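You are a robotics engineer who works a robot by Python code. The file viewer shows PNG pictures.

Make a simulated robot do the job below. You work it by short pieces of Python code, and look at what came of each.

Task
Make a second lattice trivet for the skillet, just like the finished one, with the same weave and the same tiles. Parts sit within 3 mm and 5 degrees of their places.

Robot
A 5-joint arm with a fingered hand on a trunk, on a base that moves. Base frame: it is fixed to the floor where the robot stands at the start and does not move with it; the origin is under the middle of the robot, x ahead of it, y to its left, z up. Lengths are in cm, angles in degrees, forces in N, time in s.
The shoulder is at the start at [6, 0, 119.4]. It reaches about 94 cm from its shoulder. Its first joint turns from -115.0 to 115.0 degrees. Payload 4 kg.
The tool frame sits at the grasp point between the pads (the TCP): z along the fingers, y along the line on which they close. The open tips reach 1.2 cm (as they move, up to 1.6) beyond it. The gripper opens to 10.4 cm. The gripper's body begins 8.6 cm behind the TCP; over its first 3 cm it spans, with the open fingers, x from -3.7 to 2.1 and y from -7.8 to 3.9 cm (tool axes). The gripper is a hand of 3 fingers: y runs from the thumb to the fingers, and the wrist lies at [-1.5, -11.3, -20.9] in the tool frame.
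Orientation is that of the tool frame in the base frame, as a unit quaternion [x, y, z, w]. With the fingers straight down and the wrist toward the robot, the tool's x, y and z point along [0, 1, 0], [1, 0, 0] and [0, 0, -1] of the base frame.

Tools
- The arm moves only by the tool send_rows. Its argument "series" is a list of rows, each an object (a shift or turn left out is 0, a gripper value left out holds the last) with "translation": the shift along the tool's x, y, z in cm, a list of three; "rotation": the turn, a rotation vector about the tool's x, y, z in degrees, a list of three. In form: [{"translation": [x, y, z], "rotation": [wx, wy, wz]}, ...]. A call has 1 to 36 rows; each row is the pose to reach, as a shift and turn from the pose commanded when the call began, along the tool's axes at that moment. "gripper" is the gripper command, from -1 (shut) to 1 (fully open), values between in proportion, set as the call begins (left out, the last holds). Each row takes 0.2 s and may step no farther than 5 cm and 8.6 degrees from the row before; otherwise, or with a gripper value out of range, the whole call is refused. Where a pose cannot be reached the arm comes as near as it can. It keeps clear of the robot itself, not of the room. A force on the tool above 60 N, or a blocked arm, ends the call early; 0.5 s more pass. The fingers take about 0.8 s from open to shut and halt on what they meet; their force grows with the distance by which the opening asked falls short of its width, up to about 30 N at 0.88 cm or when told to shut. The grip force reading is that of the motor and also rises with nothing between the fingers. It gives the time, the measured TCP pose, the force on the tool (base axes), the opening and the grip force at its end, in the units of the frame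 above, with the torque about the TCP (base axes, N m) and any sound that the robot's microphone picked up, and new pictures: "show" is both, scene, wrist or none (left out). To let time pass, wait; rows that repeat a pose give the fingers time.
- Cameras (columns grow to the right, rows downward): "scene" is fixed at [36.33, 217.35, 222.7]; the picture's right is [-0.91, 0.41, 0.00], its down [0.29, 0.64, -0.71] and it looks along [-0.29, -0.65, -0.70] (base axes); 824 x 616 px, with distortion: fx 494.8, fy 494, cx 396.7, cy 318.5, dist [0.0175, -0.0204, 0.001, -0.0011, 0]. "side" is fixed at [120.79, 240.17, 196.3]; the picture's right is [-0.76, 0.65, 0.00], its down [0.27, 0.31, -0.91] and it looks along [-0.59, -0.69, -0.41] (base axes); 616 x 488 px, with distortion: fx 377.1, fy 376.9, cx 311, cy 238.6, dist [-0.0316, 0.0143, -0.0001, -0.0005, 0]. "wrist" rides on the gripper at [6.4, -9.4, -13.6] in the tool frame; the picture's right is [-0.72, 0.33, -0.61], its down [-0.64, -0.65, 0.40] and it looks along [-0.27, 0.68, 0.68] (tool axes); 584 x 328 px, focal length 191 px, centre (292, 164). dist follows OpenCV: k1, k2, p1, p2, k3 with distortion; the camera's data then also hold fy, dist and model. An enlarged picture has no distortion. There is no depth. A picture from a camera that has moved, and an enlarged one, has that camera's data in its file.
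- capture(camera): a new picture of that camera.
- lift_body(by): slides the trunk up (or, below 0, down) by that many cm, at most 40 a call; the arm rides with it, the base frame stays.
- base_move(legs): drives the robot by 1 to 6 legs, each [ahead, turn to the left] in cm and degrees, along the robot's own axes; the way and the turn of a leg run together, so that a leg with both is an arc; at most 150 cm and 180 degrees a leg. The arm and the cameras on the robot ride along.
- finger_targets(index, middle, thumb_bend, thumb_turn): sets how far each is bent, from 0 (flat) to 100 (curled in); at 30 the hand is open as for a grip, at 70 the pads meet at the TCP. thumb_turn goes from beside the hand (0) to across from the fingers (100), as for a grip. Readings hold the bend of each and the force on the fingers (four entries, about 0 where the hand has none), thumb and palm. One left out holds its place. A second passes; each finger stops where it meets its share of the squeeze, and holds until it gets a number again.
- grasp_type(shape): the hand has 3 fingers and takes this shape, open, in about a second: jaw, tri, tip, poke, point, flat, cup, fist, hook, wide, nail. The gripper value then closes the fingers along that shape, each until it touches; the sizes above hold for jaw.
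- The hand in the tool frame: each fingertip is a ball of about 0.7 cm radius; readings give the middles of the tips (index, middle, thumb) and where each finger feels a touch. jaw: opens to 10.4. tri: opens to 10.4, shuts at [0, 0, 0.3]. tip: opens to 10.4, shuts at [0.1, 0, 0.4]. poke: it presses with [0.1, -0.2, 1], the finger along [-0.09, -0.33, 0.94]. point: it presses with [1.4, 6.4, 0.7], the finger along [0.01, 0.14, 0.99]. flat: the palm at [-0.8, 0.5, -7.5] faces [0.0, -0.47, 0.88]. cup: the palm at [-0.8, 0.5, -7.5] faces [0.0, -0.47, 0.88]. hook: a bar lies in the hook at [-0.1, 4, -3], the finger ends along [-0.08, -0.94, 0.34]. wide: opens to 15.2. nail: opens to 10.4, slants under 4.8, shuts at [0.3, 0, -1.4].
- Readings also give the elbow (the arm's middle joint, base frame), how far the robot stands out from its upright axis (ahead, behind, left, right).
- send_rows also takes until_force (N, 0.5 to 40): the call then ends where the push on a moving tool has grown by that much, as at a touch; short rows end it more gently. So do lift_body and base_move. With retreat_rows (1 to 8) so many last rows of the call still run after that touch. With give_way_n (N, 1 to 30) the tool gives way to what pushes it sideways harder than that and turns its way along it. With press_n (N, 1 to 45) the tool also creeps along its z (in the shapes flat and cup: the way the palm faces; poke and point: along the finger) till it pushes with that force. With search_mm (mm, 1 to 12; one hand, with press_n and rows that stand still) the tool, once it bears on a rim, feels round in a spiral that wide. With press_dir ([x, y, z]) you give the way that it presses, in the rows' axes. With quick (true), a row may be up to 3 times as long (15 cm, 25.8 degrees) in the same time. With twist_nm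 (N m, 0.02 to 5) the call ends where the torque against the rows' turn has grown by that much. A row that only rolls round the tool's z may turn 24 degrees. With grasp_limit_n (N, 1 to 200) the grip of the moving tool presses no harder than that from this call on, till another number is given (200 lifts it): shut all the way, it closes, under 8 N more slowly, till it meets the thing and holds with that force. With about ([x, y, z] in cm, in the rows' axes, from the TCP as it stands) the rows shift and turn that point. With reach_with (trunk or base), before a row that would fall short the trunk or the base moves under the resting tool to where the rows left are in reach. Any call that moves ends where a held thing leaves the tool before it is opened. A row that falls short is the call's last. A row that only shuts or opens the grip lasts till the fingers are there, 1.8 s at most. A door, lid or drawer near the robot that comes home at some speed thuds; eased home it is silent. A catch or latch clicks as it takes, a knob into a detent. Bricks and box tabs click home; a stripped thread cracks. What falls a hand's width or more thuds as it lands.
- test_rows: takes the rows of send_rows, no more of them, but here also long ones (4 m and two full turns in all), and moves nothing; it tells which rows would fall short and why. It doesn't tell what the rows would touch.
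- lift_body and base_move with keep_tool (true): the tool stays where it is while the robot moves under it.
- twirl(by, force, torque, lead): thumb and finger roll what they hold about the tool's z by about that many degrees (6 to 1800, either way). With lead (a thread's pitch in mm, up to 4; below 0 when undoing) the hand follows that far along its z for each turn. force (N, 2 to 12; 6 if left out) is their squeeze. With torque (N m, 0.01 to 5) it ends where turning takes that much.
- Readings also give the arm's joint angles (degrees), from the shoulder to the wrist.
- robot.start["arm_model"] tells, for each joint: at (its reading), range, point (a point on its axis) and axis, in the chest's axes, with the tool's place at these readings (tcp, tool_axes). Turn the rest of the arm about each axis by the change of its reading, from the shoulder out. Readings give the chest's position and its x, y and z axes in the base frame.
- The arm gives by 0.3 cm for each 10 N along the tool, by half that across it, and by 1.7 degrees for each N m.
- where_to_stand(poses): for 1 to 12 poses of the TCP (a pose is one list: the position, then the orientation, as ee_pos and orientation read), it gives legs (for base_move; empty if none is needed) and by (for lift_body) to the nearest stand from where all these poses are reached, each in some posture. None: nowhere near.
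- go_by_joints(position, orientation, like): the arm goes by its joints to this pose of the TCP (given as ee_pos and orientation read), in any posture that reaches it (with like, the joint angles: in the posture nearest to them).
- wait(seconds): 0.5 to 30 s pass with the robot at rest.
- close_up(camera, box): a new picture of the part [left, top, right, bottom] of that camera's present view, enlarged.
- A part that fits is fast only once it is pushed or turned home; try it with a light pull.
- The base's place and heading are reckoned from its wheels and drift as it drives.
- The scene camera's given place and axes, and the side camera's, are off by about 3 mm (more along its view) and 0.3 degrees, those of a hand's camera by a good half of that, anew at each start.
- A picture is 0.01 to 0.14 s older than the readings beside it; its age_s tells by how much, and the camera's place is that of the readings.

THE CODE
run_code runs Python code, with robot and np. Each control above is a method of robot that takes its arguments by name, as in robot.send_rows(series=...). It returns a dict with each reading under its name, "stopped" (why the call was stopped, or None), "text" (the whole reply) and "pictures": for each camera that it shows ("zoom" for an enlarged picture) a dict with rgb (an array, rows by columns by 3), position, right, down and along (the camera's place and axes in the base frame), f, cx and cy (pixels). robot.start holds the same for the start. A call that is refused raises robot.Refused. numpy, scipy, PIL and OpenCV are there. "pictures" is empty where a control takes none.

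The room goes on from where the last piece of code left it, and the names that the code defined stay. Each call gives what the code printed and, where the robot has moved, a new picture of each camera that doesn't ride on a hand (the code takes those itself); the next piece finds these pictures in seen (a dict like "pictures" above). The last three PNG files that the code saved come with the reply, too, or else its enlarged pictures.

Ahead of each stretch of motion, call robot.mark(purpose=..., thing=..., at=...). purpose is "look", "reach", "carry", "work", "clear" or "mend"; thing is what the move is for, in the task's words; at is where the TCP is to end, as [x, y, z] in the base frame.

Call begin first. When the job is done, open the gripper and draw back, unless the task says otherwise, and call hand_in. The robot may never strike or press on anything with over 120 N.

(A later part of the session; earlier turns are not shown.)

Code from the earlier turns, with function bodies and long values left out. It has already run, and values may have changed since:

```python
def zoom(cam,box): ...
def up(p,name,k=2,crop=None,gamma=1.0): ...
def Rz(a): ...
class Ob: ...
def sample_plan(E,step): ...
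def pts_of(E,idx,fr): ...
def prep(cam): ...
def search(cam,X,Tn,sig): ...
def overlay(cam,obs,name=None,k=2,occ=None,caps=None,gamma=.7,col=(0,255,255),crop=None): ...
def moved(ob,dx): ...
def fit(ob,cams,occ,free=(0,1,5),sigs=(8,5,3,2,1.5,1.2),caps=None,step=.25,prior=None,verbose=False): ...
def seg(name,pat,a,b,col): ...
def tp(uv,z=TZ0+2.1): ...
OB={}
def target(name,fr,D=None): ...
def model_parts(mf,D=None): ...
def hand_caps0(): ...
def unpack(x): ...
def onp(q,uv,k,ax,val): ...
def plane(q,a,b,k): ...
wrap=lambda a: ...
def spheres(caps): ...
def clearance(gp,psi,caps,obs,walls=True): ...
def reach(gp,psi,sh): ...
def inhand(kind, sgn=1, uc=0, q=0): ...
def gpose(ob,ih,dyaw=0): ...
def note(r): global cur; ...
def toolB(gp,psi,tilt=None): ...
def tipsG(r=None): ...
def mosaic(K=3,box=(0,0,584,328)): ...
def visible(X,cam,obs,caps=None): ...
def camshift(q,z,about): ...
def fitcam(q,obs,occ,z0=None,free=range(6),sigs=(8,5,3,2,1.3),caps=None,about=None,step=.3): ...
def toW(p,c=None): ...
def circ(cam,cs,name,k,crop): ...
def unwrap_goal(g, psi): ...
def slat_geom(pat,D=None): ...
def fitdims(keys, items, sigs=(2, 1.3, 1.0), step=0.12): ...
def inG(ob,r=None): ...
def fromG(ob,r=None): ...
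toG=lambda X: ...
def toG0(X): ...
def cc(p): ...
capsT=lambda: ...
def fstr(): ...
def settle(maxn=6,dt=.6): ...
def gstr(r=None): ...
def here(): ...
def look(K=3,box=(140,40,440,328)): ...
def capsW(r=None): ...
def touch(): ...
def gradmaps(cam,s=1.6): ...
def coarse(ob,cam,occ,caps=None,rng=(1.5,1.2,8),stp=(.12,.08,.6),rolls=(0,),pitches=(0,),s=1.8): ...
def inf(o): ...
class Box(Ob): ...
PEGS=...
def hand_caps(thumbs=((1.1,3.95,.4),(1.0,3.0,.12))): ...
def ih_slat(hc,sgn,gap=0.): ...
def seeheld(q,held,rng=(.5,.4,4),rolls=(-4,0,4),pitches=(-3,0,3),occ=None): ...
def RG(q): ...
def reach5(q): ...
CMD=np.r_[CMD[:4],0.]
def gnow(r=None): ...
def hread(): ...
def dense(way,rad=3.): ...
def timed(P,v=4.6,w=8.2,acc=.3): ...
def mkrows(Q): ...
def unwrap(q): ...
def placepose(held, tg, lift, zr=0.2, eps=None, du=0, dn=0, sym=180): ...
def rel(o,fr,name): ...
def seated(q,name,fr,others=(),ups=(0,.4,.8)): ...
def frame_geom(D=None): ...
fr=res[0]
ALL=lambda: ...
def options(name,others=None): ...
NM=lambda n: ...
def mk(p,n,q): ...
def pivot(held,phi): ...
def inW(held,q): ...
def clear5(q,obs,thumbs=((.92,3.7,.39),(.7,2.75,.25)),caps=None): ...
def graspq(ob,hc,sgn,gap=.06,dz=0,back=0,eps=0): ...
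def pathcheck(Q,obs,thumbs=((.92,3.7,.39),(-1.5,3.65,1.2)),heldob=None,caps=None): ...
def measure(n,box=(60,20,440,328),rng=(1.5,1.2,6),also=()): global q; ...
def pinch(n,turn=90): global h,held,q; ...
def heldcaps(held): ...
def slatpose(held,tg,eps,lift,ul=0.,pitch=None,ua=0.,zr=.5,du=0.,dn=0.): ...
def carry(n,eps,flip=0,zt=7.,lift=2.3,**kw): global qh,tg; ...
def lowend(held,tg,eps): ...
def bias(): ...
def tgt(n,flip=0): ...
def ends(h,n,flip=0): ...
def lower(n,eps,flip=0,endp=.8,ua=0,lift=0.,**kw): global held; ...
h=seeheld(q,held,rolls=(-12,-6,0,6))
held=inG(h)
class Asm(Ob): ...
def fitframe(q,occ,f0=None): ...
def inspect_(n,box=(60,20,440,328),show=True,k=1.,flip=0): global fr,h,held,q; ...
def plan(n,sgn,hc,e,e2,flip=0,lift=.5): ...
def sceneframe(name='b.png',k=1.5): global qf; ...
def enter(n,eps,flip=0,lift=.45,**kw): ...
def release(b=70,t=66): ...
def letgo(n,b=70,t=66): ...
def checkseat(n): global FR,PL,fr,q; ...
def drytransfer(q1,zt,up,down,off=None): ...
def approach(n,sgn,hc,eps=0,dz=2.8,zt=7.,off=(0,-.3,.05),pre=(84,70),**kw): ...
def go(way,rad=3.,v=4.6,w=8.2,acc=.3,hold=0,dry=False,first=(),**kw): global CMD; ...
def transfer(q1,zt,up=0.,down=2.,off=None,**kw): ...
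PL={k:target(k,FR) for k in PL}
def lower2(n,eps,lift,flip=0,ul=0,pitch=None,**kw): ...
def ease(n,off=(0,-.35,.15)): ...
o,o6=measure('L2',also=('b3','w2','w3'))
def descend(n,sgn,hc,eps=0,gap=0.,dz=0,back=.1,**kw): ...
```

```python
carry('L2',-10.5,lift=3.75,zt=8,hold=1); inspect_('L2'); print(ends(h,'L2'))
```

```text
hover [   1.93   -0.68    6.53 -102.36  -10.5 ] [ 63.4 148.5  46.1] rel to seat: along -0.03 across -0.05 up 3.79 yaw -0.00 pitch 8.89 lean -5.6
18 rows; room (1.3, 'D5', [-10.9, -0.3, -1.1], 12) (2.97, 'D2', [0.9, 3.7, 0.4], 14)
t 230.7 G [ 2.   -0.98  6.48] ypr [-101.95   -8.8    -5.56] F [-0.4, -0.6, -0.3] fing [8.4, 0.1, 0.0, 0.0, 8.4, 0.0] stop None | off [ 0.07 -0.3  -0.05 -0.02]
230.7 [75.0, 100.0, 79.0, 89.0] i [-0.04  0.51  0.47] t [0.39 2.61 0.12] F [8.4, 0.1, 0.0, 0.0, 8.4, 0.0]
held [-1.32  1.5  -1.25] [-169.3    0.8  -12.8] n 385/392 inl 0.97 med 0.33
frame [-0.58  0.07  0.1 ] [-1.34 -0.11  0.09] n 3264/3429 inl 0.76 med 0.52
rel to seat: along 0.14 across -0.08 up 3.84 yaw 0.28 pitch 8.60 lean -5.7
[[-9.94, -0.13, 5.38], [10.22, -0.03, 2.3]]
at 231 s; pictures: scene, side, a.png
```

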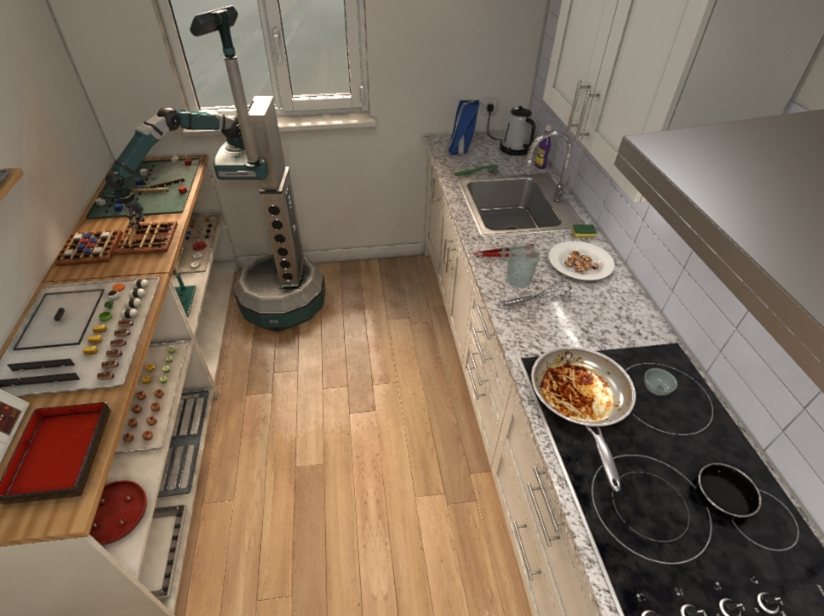

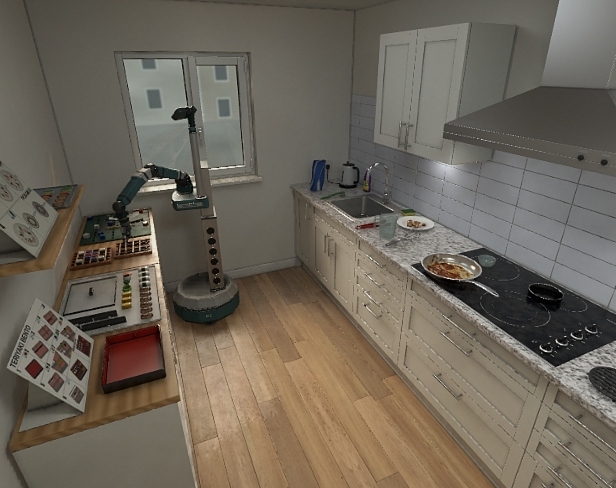

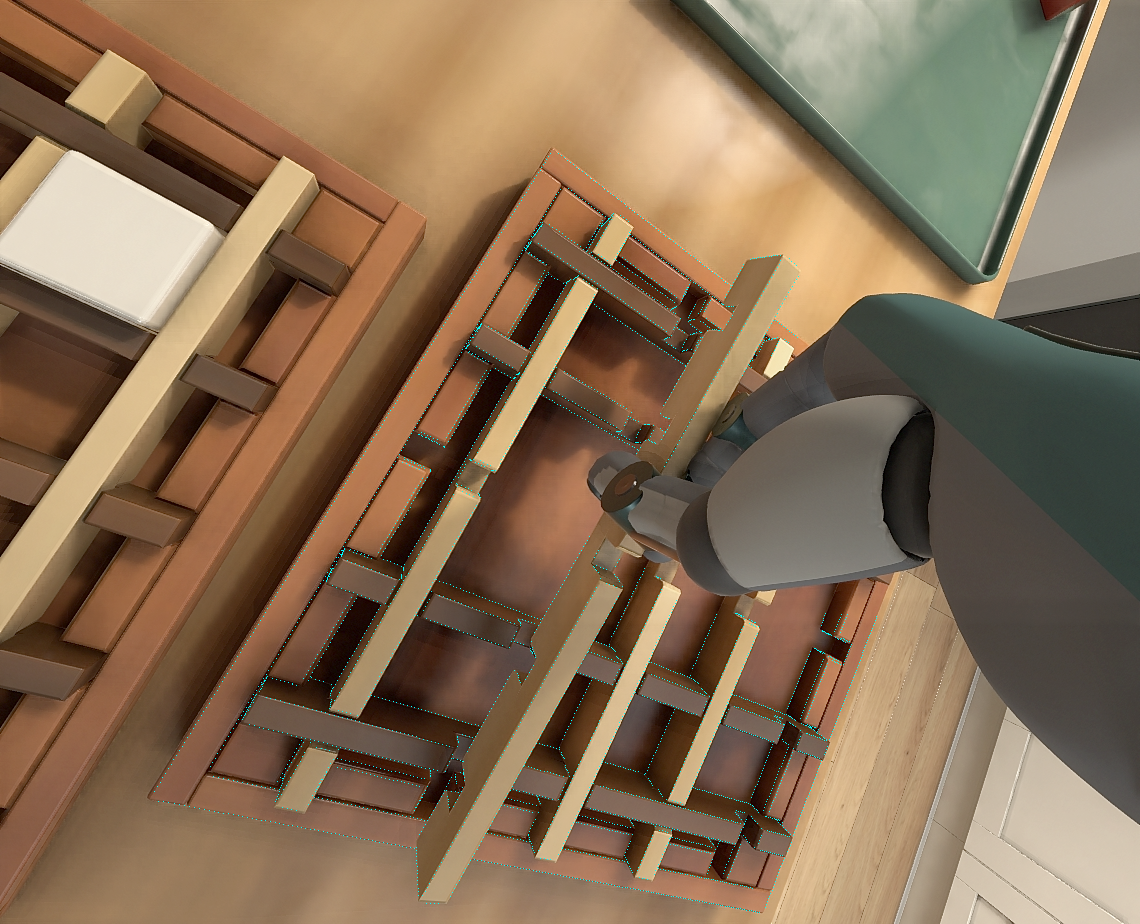

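```python
enter('L2',-11.5,lift=.55)
e=ends(h,'L2')
if min(e[0][2],e[1][2])<.75 and not cur['stopped']: lower('L2',-11.5,endp=1.9,ua=8,grasp_limit_n=5)
```

```text
rel to seat: along 0.03 across 0.01 up 2.26 yaw -0.02 pitch 9.39 lean -5.1 [ 63.8 148.9  46.1]
t 232.9 G [ 1.8 -0.9  4.9] ypr [-102.32   -9.61   -5.98] F [-0.1, 0.1, -0.3] fing [8.4, 0.1, 0.0, 0.0, 8.4, 0.1] stop None | off [-0.05 -0.15 -0.08 -0.05]
232.9 [75.0, 100.0, 79.0, 89.0] i [-0.04  0.51  0.47] t [0.39 2.61 0.12] F [8.4, 0.1, 0.0, 0.0, 8.4, 0.1]
held [-1.34  1.49 -1.23] [-169.3    0.4  -12.5] n 381/384 inl 0.97 med 0.42
frame [-0.6   0.07  0.12] [-1.21  0.01 -0.03] n 3199/3359 inl 0.74 med 0.50
rel to seat: along 0.03 across -0.00 up 2.27 yaw -0.23 pitch 8.98 lean -4.7
ends [[-10.04, 0.04, 3.86], [10.11, -0.04, 0.69]]
[   1.87   -0.76    4.32 -102.53  -11.5 ] -0.0 rel to seat: along 0.04 across -0.02 up 1.61 yaw 0.00 pitch 8.94 lean -4.7
[   1.87   -0.96    3.27 -102.94  -11.5 ] -5.0 rel to seat: along 0.01 across -0.02 up 0.74 yaw 0.00 pitch 4.00 lean -4.7
[   1.88   -1.01    2.95 -103.07  -11.5 ] -6.5 rel to seat: along -0.00 across -0.02 up 0.47 yaw 0.00 pitch 2.50 lean -4.7
[   1.88   -1.03    2.82 -103.12  -11.5 ] -7.1 rel to seat: along -0.00 across -0.02 up 0.36 yaw 0.00 pitch 1.90 lean -4.7
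room [(-0.07, 'D2', [2.2, 0.8, 0.7]), (0.82, 'frame', [0.4, 2.6, 0.1]), (1.01, 'L3', [3.4, -1.2, 1.5])]
t 235.8 G [ 1.96 -1.31  3.04] ypr [-102.32   -9.61   -5.98] F [0.0, 0.1, 1.8] fing [6.2, 0.0, 0.0, 0.0, 5.0, 0.0] stop stopped in row 12: the force on the tool changed by as much as was asked; the commanded pose now lies on the row's line, as far along as the tool got | off [ 0.    0.    0.   -0.01]
235.8 [75.0, 100.0, 78.0, 87.0] i [-0.18  0.49  0.49] t [0.33 2.66 0.01] F [6.2, 0.0, 0.0, 0.0, 5.0, 0.0]
held [-1.55  1.5  -0.75] [-168.8   -7.2  -11.6] n 311/328 inl 0.96 med 0.26
frame [-0.51 -0.23  0.14] [-1.26  0.03  0.05] n 2879/2994 inl 0.73 med 0.44
rel to seat: along 0.06 across -0.14 up 0.75 yaw -0.70 pitch 1.29 lean -3.8
ends [[-10.14, -0.02, 0.99], [10.25, -0.27, 0.51]]
at 236 s; pictures: scene, side, a.png
```

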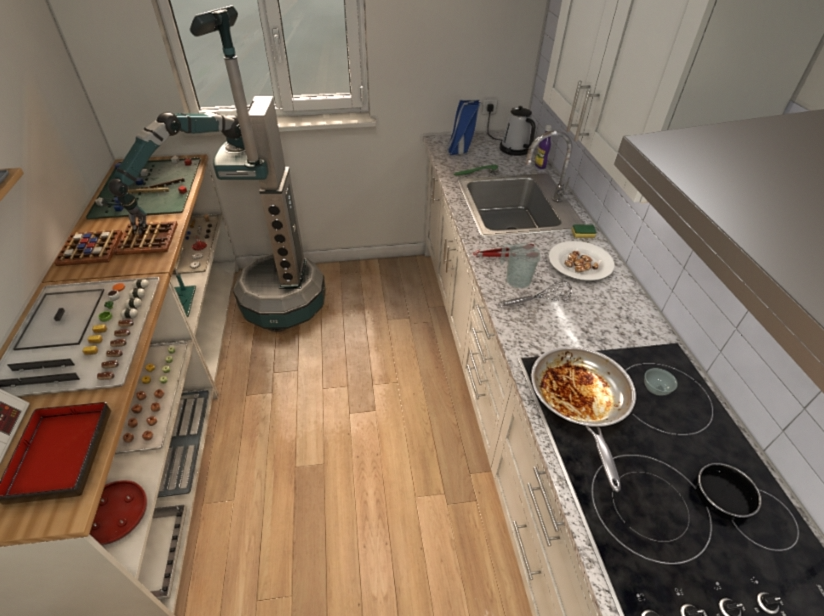

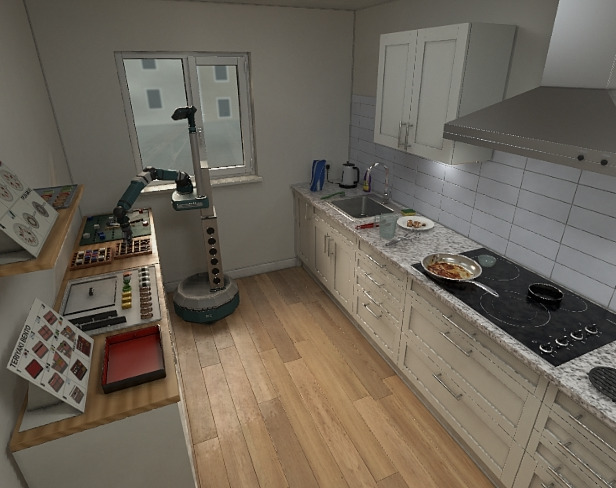

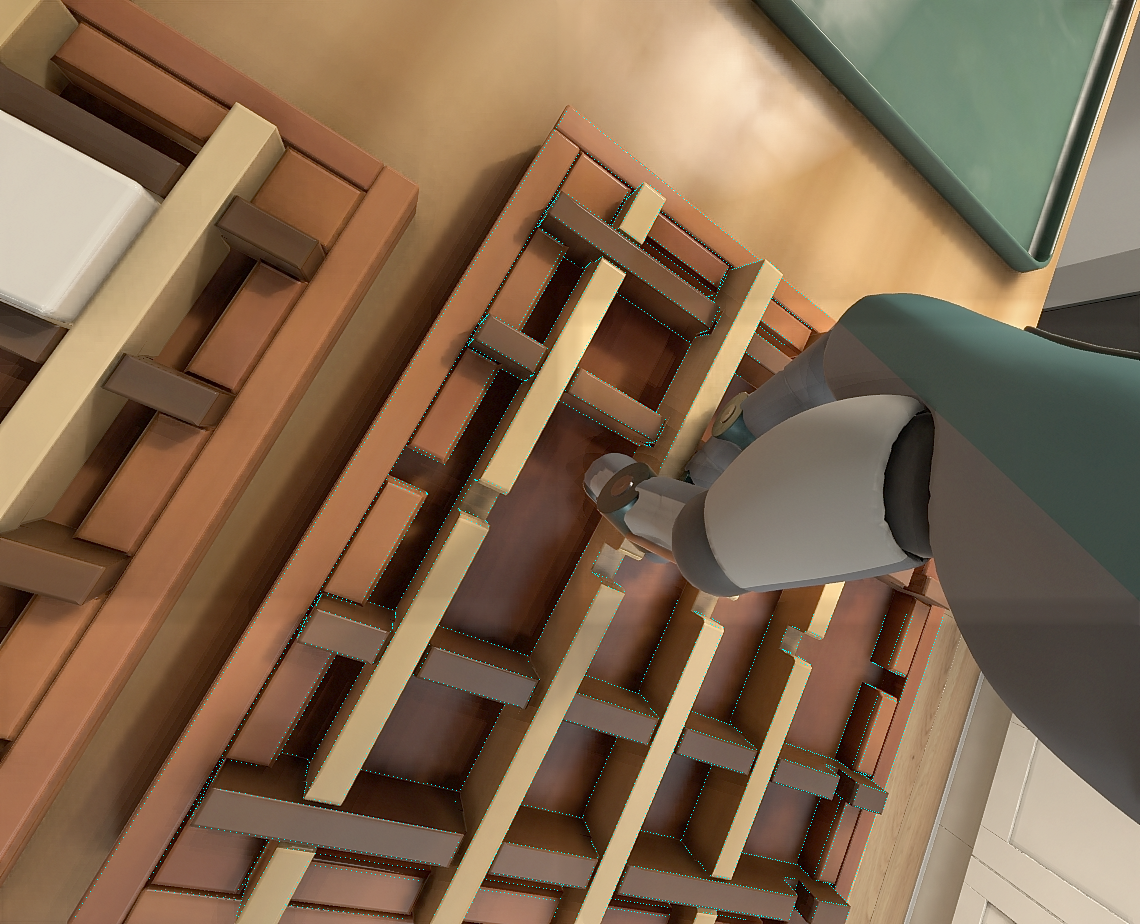

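```python
print(touch())
d=np.array([.09,-.30,.02]); CMD[:3]-=d; fr.t-=d
q=look(3,(60,20,440,328)); fr=fitframe(q,[target('L2',fr)],fr); print(fr.t.round(2),fr.ypr().round(2))
for p in (1,2,3):
    o=target('L2',fr); o=moved(o,[0,0,10.2*np.sin(np.radians(p)),-3,p,0]); o=fit(o,[q],[fr]+[target(k,fr) for k in PL],free=range(6),caps=capsW(),sigs=(4,3,2,1.3),step=.15,prior=[1,.03,1,20,5,.2]); print(p,rel(o,fr,'L2'),inf(o),ends(o,'L2'))
qf=toW(zoom('scene',[108,214,184,264])); up(qf,'b.png',1.6,gamma=.7)
```

```text
[array([-0.12,  0.98,  0.55]), None, array([0.44, 1.87, 0.7 ])]
[-0.6   0.06  0.11] [-1.26 -0.01  0.01]
1 rel to seat: along 0.06 across -0.15 up 0.77 yaw -0.76 pitch 1.21 lean -3.8 n 322/324 inl 0.97 med 0.24 [[-10.13, -0.02, 0.98], [10.26, -0.29, 0.55]]
2 rel to seat: along 0.06 across -0.15 up 0.76 yaw -0.74 pitch 1.25 lean -3.8 n 324/324 inl 0.96 med 0.25 [[-10.14, -0.02, 0.98], [10.26, -0.28, 0.54]]
3 rel to seat: along 0.06 across -0.15 up 0.78 yaw -0.78 pitch 1.15 lean -3.8 n 320/321 inl 0.97 med 0.24 [[-10.13, -0.02, 0.98], [10.26, -0.29, 0.57]]
at 236 s; pictures: b.png
```

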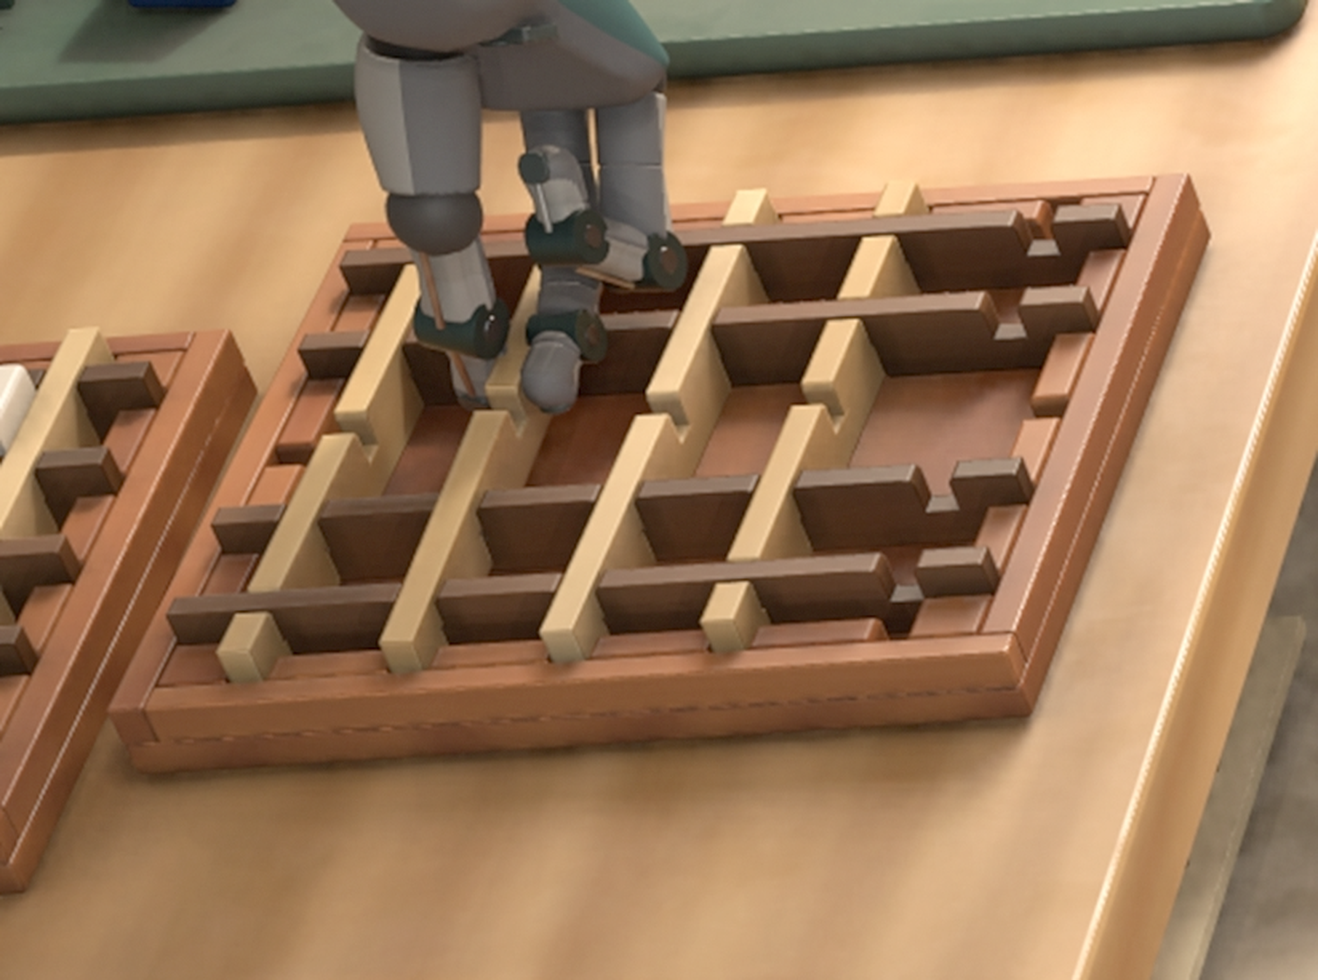

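```python
ok=letgo('L2',72,73)
if not ok: ok=ease('L2',(0,-.35,.12))
print(ok)
for sgn,e,e2 in ((1,-8,12),(1,-5,9),(-1,8,-13),(-1,5,-9)):
    for hc in (-1.5,-1.2,2.5,2.8,3.1): plan('D3',sgn,hc,e,e2,lift=.8)
```

```text
237.0 [75.0, 100.0, 70.0, 74.0] i [-0.18  0.49  0.49] t [-0.41  4.    0.73] F [1.4, 0.0, 0.1, 0.1, 0.0, 0.0] [array([ 2.31,  0.76, -0.13]), None, None]
rel to seat: along 0.05 across -0.13 up 0.73 yaw -0.75 pitch 0.96 lean 0.9 n 318/323 inl 0.96 med 0.25 frame [-0.58  0.05  0.12] -1.28
t 238.4 G [ 1.56 -1.05  3.08] ypr [-102.32   -9.72   -5.96] F [0.6, -0.3, -0.4] fing [0.1, 0.0, 0.0, 0.1, 0.0, 0.0] stop None | off [ 0.03 -0.12 -0.06 -0.01]
238.4 [75.0, 100.0, 72.0, 76.0] i [-0.09  0.53  0.47] t [-0.53  3.84  0.8 ] F [0.1, 0.0, 0.0, 0.1, 0.0, 0.0] None
rel to seat: along -0.01 across -0.02 up 0.03 yaw -0.14 pitch -0.14 lean -0.2 n 320/321 inl 0.84 med 0.33 frame [-0.62  0.03  0.13] -1.28
True
D3 1 -1.5 -8 [ 52.2 -19.3  -5.6] (1.56, 'L5', [0.9, 4.1, 0.3]) | 12 [  57.3 -114.    54. ][178.7  -0.2   2.1][(-0.05, 'L4', [2.2, 0.8, 0.7]), (0.47, 'L3', [-0.0, 0.6, 0.5])]
D3 1 -1.2 -8 [ 52.  -19.5  -5.8] (1.69, 'L5', [0.9, 4.1, 0.3]) | 12 [  57.4 -114.3   53.8][178.7  -0.1   2.1][(0.03, 'L4', [2.6, 0.8, 0.8]), (0.27, 'L3', [-0.0, 0.6, 0.5])]
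D3 1 2.5 -8 [ 48.8 -21.8  -8.1] (3.22, 'L5', [0.9, 4.1, 0.3]) | 12 [  59.6 -117.1   51.1][178.7   0.5   2.5][(-0.05, 'L3', [2.2, 0.8, 0.7]), (0.46, 'L2', [-0.0, 0.6, 0.5])]
D3 1 2.8 -8 [ 48.5 -22.   -8.3] (3.35, 'L5', [0.9, 4.1, 0.3]) | 12 [  59.8 -117.3   50.9][178.7   0.5   2.5][(0.02, 'L3', [2.6, 0.8, 0.8]), (0.26, 'L2', [-0.0, 0.6, 0.5])]
D3 1 3.1 -8 [ 48.3 -22.2  -8.5] (3.47, 'L5', [0.9, 4.1, 0.3]) | 12 [  60.  -117.5   50.6][178.7   0.6   2.5][(0.09, 'L3', [2.6, 0.8, 0.8]), (0.13, 'L2', [-0.0, 0.6, 0.5])]
D3 1 -1.5 -5 [ 51.  -19.3  -5.6] (1.56, 'L5', [0.9, 4.1, 0.3]) | 9 [  58.5 -114.5   54.1][178.7   0.7   4.6][(-0.09, 'L4', [2.2, 0.8, 0.7]), (0.44, 'L3', [-0.0, 0.6, 0.5])]
D3 1 -1.2 -5 [ 50.8 -19.5  -5.8] (1.69, 'L5', [0.9, 4.1, 0.3]) | 9 [  58.6 -114.7   53.9][178.7   0.8   4.6][(-0.01, 'L4', [2.2, 0.8, 0.7]), (0.22, 'L3', [-0.0, 0.6, 0.5])]
D3 1 2.5 -5 [ 47.6 -21.8  -8.1] (3.22, 'L5', [0.9, 4.1, 0.3]) | 9 [  60.8 -117.5   51.1][178.7   1.2   4.9][(-0.03, 'L3', [2.2, 0.8, 0.7]), (0.45, 'L2', [-0.0, 0.6, 0.5])]
D3 1 2.8 -5 [ 47.3 -22.   -8.3] (3.35, 'L5', [0.9, 4.1, 0.3]) | 9 [  61.  -117.7   50.9][178.7   1.3   4.9][(0.06, 'L3', [2.6, 0.8, 0.8]), (0.25, 'L2', [-0.0, 0.6, 0.5])]
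D3 1 3.1 -5 [ 47.1 -22.2  -8.5] (3.47, 'L5', [0.9, 4.1, 0.3]) | 9 [  61.2 -117.9   50.7][178.7   1.3   4.9][(0.11, 'L2', [-0.0, 0.6, 0.5]), (0.13, 'L3', [2.6, 0.8, 0.8])]
D3 -1 -1.5 8 [ 34.8 164.3  -2. ] (3.61, 'L5', [2.7, -1.2, 2.4]) | -13 [67.6 55.2 43.5][178.7  -2.   -2.8][(-0.2, 'L2', [2.2, 0.8, 0.7]), (0.49, 'L3', [-0.0, 0.6, 0.5])]
D3 -1 -1.2 8 [ 35.  164.5  -1.8] (3.42, 'L5', [2.7, -1.2, 2.4]) | -13 [67.4 55.4 43.7][178.7  -1.9  -2.8][(-0.12, 'L2', [2.6, 0.8, 0.8]), (0.28, 'L3', [-0.0, 0.6, 0.5])]
D3 -1 2.5 8 [ 38.4 166.8   0.4] (1.56, 'L5', [3.4, -1.2, 1.5]) | -13 [64.7 58.1 46.3][178.7  -1.4  -2.4][(-0.06, 'L3', [2.2, 0.8, 0.7]), (0.51, 'L4', [-0.0, 0.6, 0.5])]
D3 -1 2.8 8 [ 38.7 166.9   0.6] (1.43, 'L5', [3.4, -1.2, 1.5]) | -13 [64.5 58.3 46.5][178.7  -1.3  -2.3][(0.01, 'L3', [2.6, 0.8, 0.8]), (0.32, 'L4', [-0.0, 0.6, 0.5])]
D3 -1 3.1 8 [ 39.  167.1   0.8] (1.31, 'L5', [3.4, -1.2, 1.5]) | -13 [64.3 58.5 46.8][178.7  -1.3  -2.3][(0.08, 'L3', [2.6, 0.8, 0.8]), (0.19, 'L4', [-0.0, 0.6, 0.5])]
D3 -1 -1.5 5 [ 35.9 164.3  -2. ] (3.63, 'L5', [2.7, -1.2, 2.4]) | -9 [65.9 54.8 43.5][178.7  -1.9  -5.7][(-0.18, 'L2', [2.2, 0.8, 0.7]), (0.44, 'L3', [-0.0, 0.6, 0.5])]
D3 -1 -1.2 5 [ 36.1 164.5  -1.8] (3.43, 'L5', [3.4, -1.2, 1.5]) | -9 [65.7 55.  43.7][178.7  -1.8  -5.6][(-0.09, 'L2', [2.2, 0.8, 0.7]), (0.22, 'L3', [-0.0, 0.6, 0.5])]
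D3 -1 2.5 5 [ 39.5 166.8   0.4] (1.58, 'L5', [3.4, -1.2, 1.5]) | -9 [63.1 57.6 46.2][178.7  -1.5  -5.4][(-0.04, 'L3', [2.2, 0.8, 0.7]), (0.46, 'L4', [-0.0, 0.6, 0.5])]
D3 -1 2.8 5 [ 39.8 166.9   0.6] (1.46, 'L5', [3.4, -1.2, 1.5]) | -9 [62.9 57.8 46.5][178.7  -1.4  -5.3][(0.05, 'L3', [2.6, 0.8, 0.8]), (0.26, 'L4', [-0.0, 0.6, 0.5])]
D3 -1 3.1 5 [ 40.1 167.1   0.8] (1.33, 'L5', [3.4, -1.2, 1.5]) | -9 [62.7 58.  46.7][178.7  -1.4  -5.3][(0.11, 'L3', [2.6, 0.8, 0.8]), (0.12, 'L4', [-0.0, 0.6, 0.5])]
at 238 s; pictures: scene, side, b.png
```

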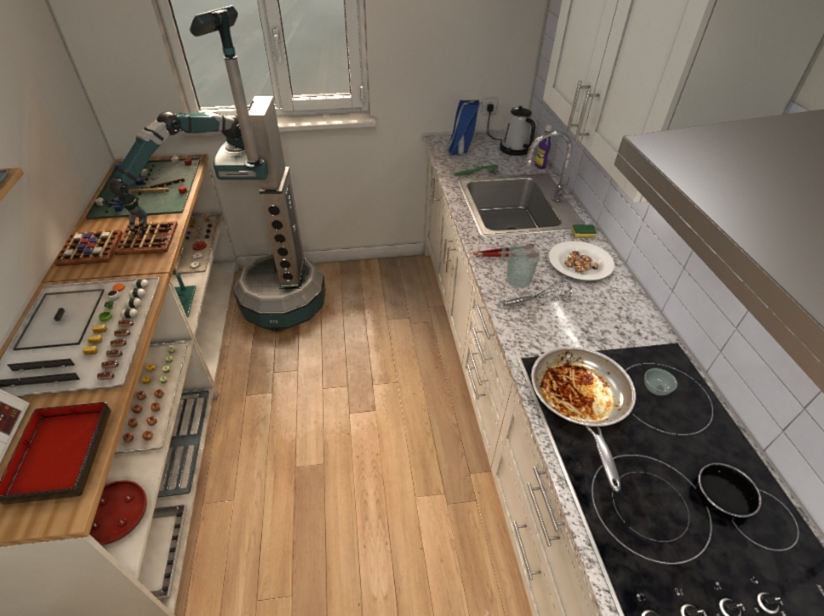

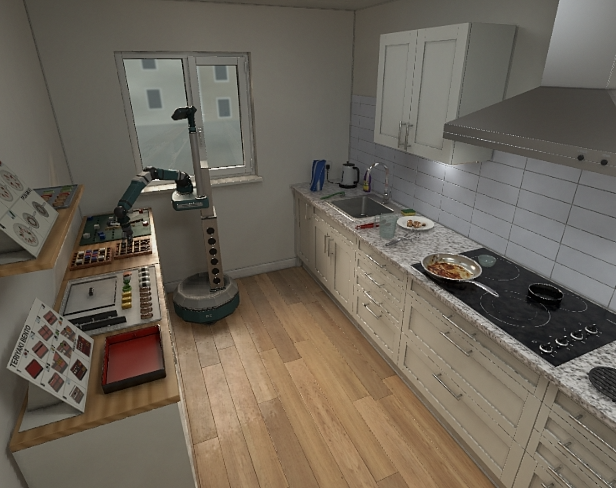

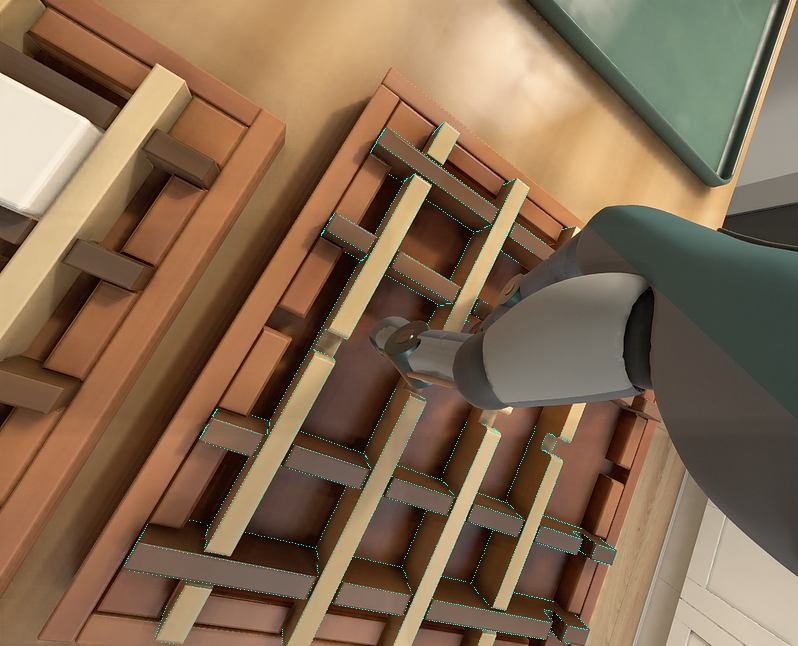

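```python
approach('D3',-1,2.95,eps=9,off=None,pre=(84,71))
o,o6=measure('D3',also=('L5','r1'))
frs=sceneframe(k=1.2)
```

```text
15 rows, least room (1.81, 'D3', [1.5, 0.8, 0.4], 9)
t 241.8 G [  3.81 -46.34   4.35] ypr [-166.24    8.83    2.03] F [0.5, -0.3, -0.3] fing [0.0, 0.1, 0.0, 0.0, 0.1, 0.0] stop None | off [-0.02 -0.17 -0.06 -0.07]
241.8 [75.0, 100.0, 74.0, 76.0] i [-0.09  0.53  0.47] t [-0.3   3.7   0.64] F [0.0, 0.1, 0.0, 0.0, 0.1, 0.0]
242.7 [75.0, 100.0, 85.0, 80.0] i [-0.09  0.53  0.47] t [0.95 3.56 0.06] F [0.0, 0.0, 0.0, 0.1, 0.0, 0.0]
was [  1.5  -49.42   0.3 ] 23.47 now [  1.24 -49.42   0.3 ] 23.25 n 400/403 inl 0.92 med 0.19 | free z [  1.24 -49.43   0.41] 23.25 n 398/403 inl 0.98 med 0.16
L5 [0.05 0.17 0.  ] -0.1 n 312/312 inl 0.94 med 0.52
r1 not seen
scene frame [-0.47  0.02  0.13] -1.49 n 2150/2258 inl 0.73 med 0.59
at 243 s; pictures: scene, side, a.png, b.png
```

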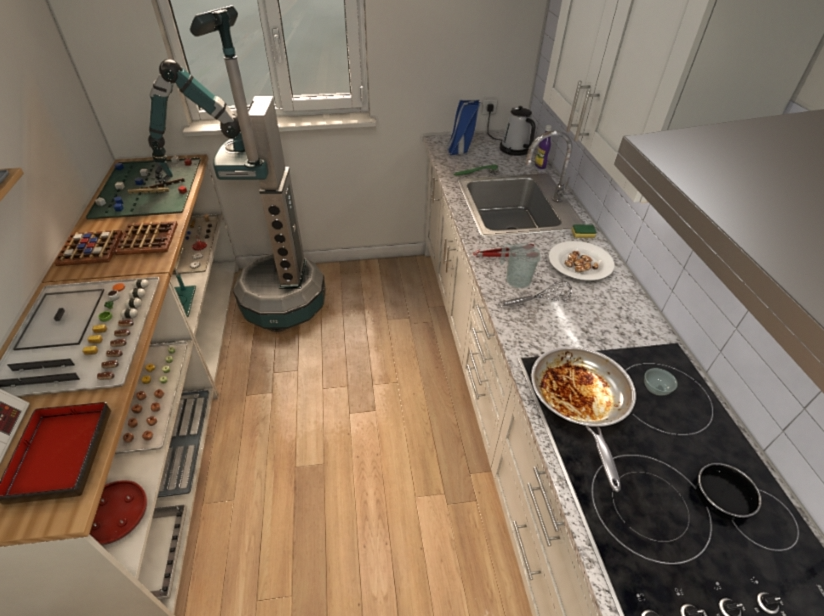

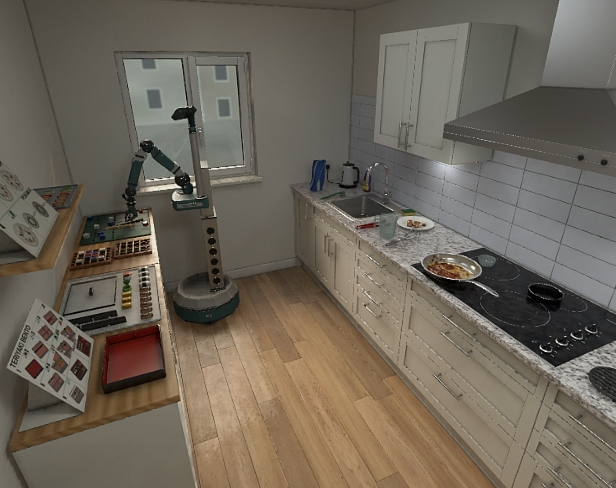

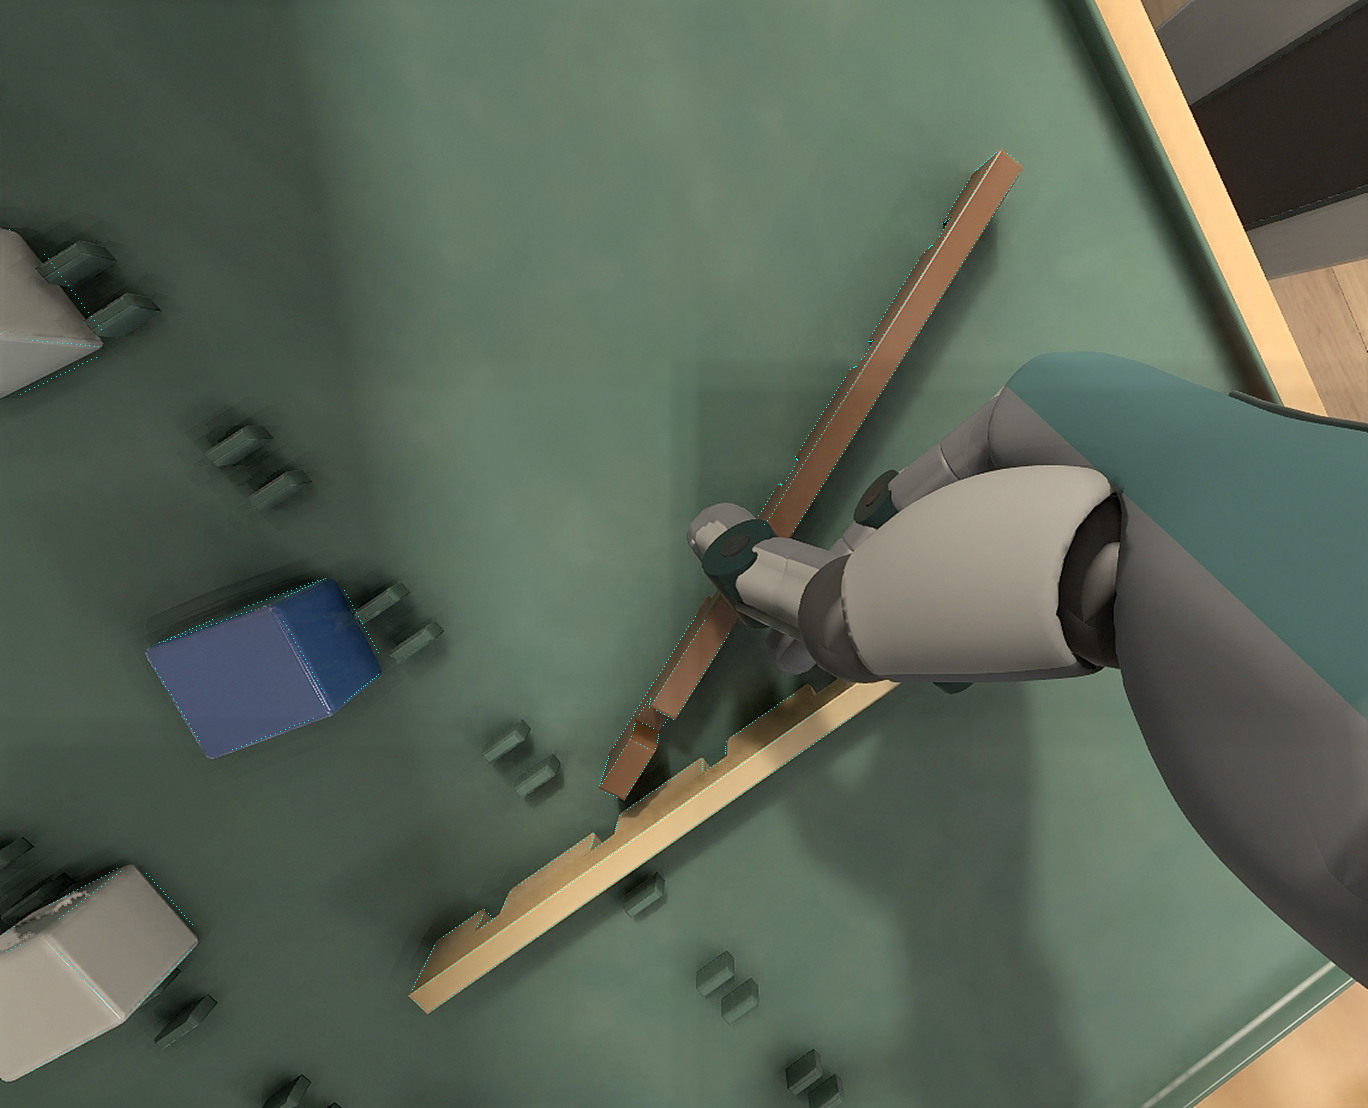

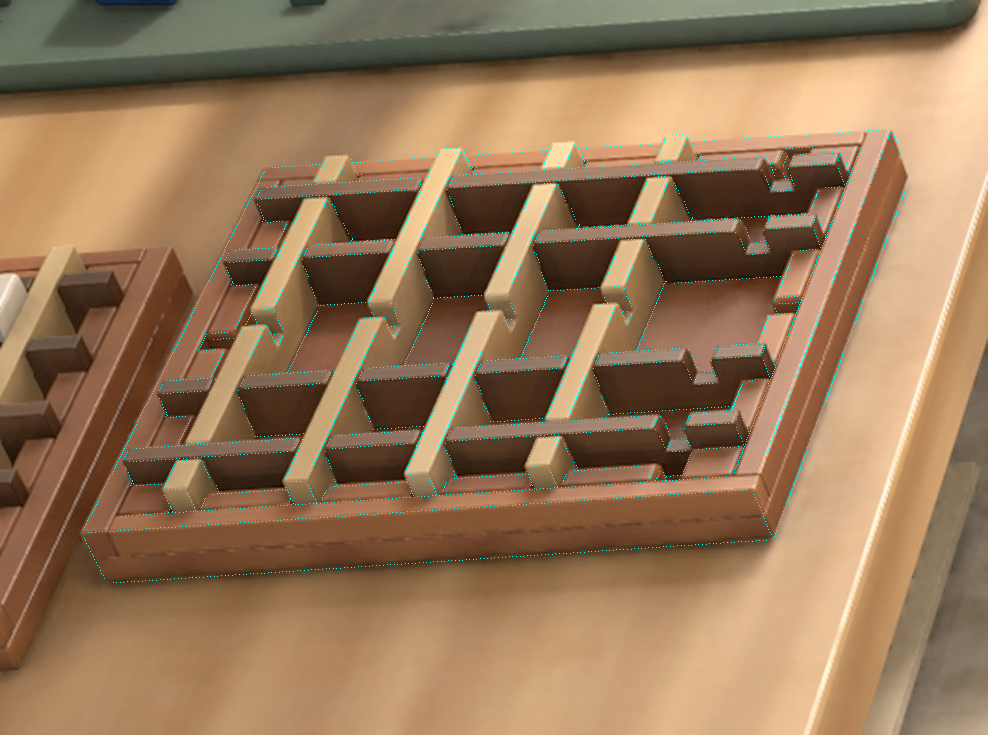

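```python
OB['D3']=o6
if descend('D3',-1,2.95,eps=9,gap=0,back=.05,dz=.04,grasp_limit_n=7) and .6<tipsG()[2][0]<1.7: pinch('D3')
```

```text
room [(1.59, 'L5', [3.4, -1.2, 1.5]), (5.3, 'r1', [7.3, -1.4, 4.6]), (7.64, 'peg', [-0.0, 0.6, 0.5])]
t 244.7 G [  3.76 -46.89   1.65] ypr [-166.26    8.9     2.11] F [-0.2, -0.4, 0.5] fing [0.0, 0.1, 0.0, 0.0, 0.0, 0.1] stop None | off [ 0.09 -0.34 -0.11  0.13]
244.7 [75.0, 100.0, 86.0, 81.0] i [-0.09  0.53  0.47] t [0.95 3.56 0.06] F [0.0, 0.1, 0.0, 0.0, 0.0, 0.1]
245.8 [74.0, 100.0, 80.0, 89.0] i [-0.14  0.47  0.42] t [0.49 2.63 0.02] F [8.5, 0.0, 0.0, 0.0, 8.3, 0.1] [array([-0.27,  0.9 ,  0.57]), None, array([0.59, 1.92, 0.85])]
held [ 2.98  2.36 -0.86] [-169.2    7.8  -13.2] n 388/389 inl 0.87 med 0.24
at 246 s; pictures: scene, side, a.png
```

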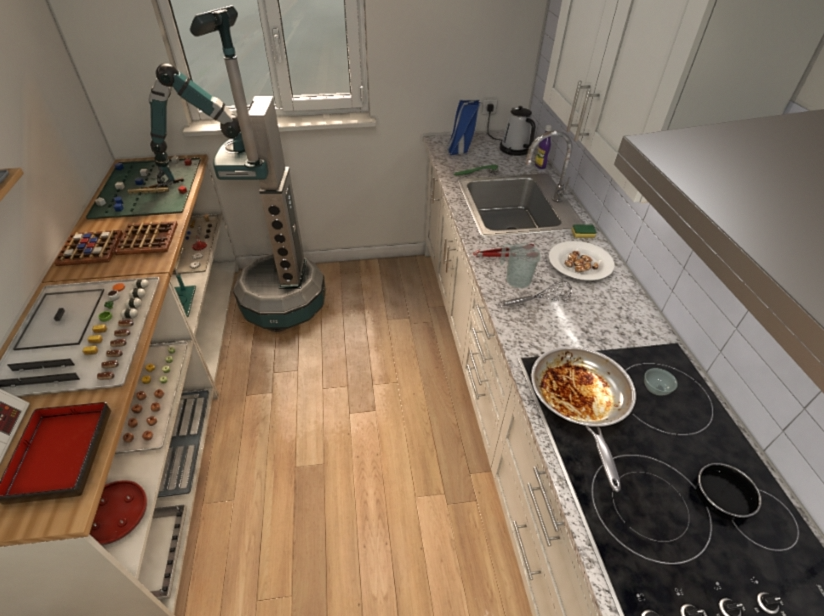

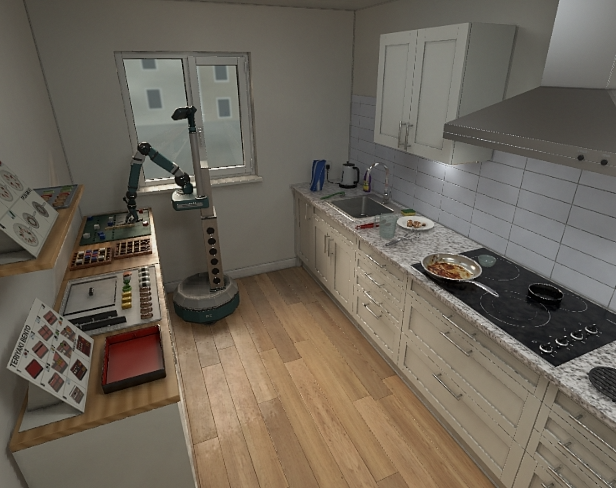

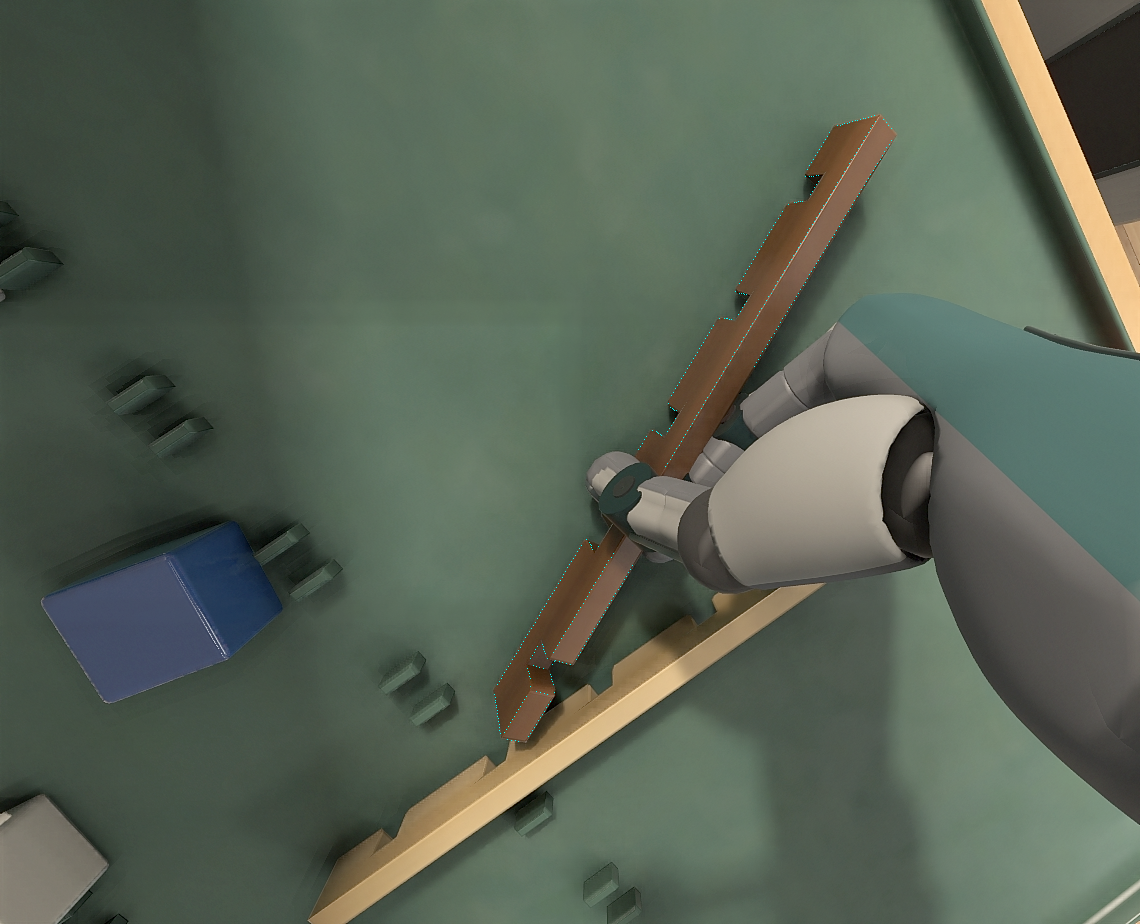

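```python
carry('D3',-13,lift=2.7,zt=7.5,hold=1); inspect_('D3'); print(ends(h,'D3'))
tg=tgt('D3')
for e in (-11,-13,-15):
    qq,oo,_=slatpose(held,tg,e,.8); print(e,np.round(reach5(qq),1),rel(oo,fr,'D3'),clear5(qq,[fr]+[target(k,fr) for k in PL],[tipsG()[2],(-.45,3.9,.75)]))
```

```text
hover [ -3.81  -1.34   5.49 -12.7  -13.  ] [64.3 59.2 46.5] rel to seat: along 0.00 across -0.03 up 2.72 yaw 0.00 pitch -0.88 lean -3.5
25 rows; room (1.9, 'L4', [-7.0, 0.4, -1.9], 12) (1.44, 'L3', [0.9, 3.7, 0.4], 21)
t 251.3 G [-3.86 -1.54  5.48] ypr [-13.39   6.52 -11.07] F [0.1, 0.4, 0.7] fing [7.2, 0.0, 0.0, 0.0, 7.2, 0.0] stop None | off [-0.05 -0.21 -0.01 -0.05]
251.3 [74.0, 100.0, 75.0, 88.0] i [-0.14  0.47  0.42] t [0.09 2.51 0.16] F [7.2, 0.0, 0.0, 0.0, 7.2, 0.0]
held [ 2.86  2.4  -0.91] [-168.6    5.4  -16.5] n 382/384 inl 0.91 med 0.30
frame [-0.42  0.21  0.08] [-1.35  0.14 -0.01] n 3319/3455 inl 0.79 med 0.47
rel to seat: along 0.29 across 0.06 up 2.73 yaw 0.20 pitch -3.34 lean -6.9
[[-9.89, 0.02, 2.16], [10.47, 0.09, 3.3]]
-11 [63.9 59.4 46.4] rel to seat: along 0.01 across -0.07 up 0.86 yaw -0.00 pitch -1.97 lean -8.3 [(-0.01, 'L3', [2.6, 0.8, 0.8]), (0.24, 'L4', [-0.4, 3.9, 0.8]), (0.49, 'D4', [-0.4, 3.9, 0.8])]
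-13 [64.7 59.3 46.4] rel to seat: along 0.01 across -0.06 up 0.85 yaw -0.00 pitch -3.33 lean -6.8 [(0.01, 'L3', [2.2, 0.8, 0.7]), (0.26, 'L4', [-0.4, 3.9, 0.8]), (0.46, 'D4', [-0.4, 3.9, 0.8])]
-15 [65.6 59.2 46.4] rel to seat: along 0.02 across -0.05 up 0.84 yaw -0.00 pitch -4.69 lean -5.4 [(0.03, 'L3', [2.2, 0.8, 0.7]), (0.28, 'L4', [-0.4, 3.9, 0.8]), (0.43, 'D4', [-0.4, 3.9, 0.8])]
at 251 s; pictures: scene, side, a.png
```

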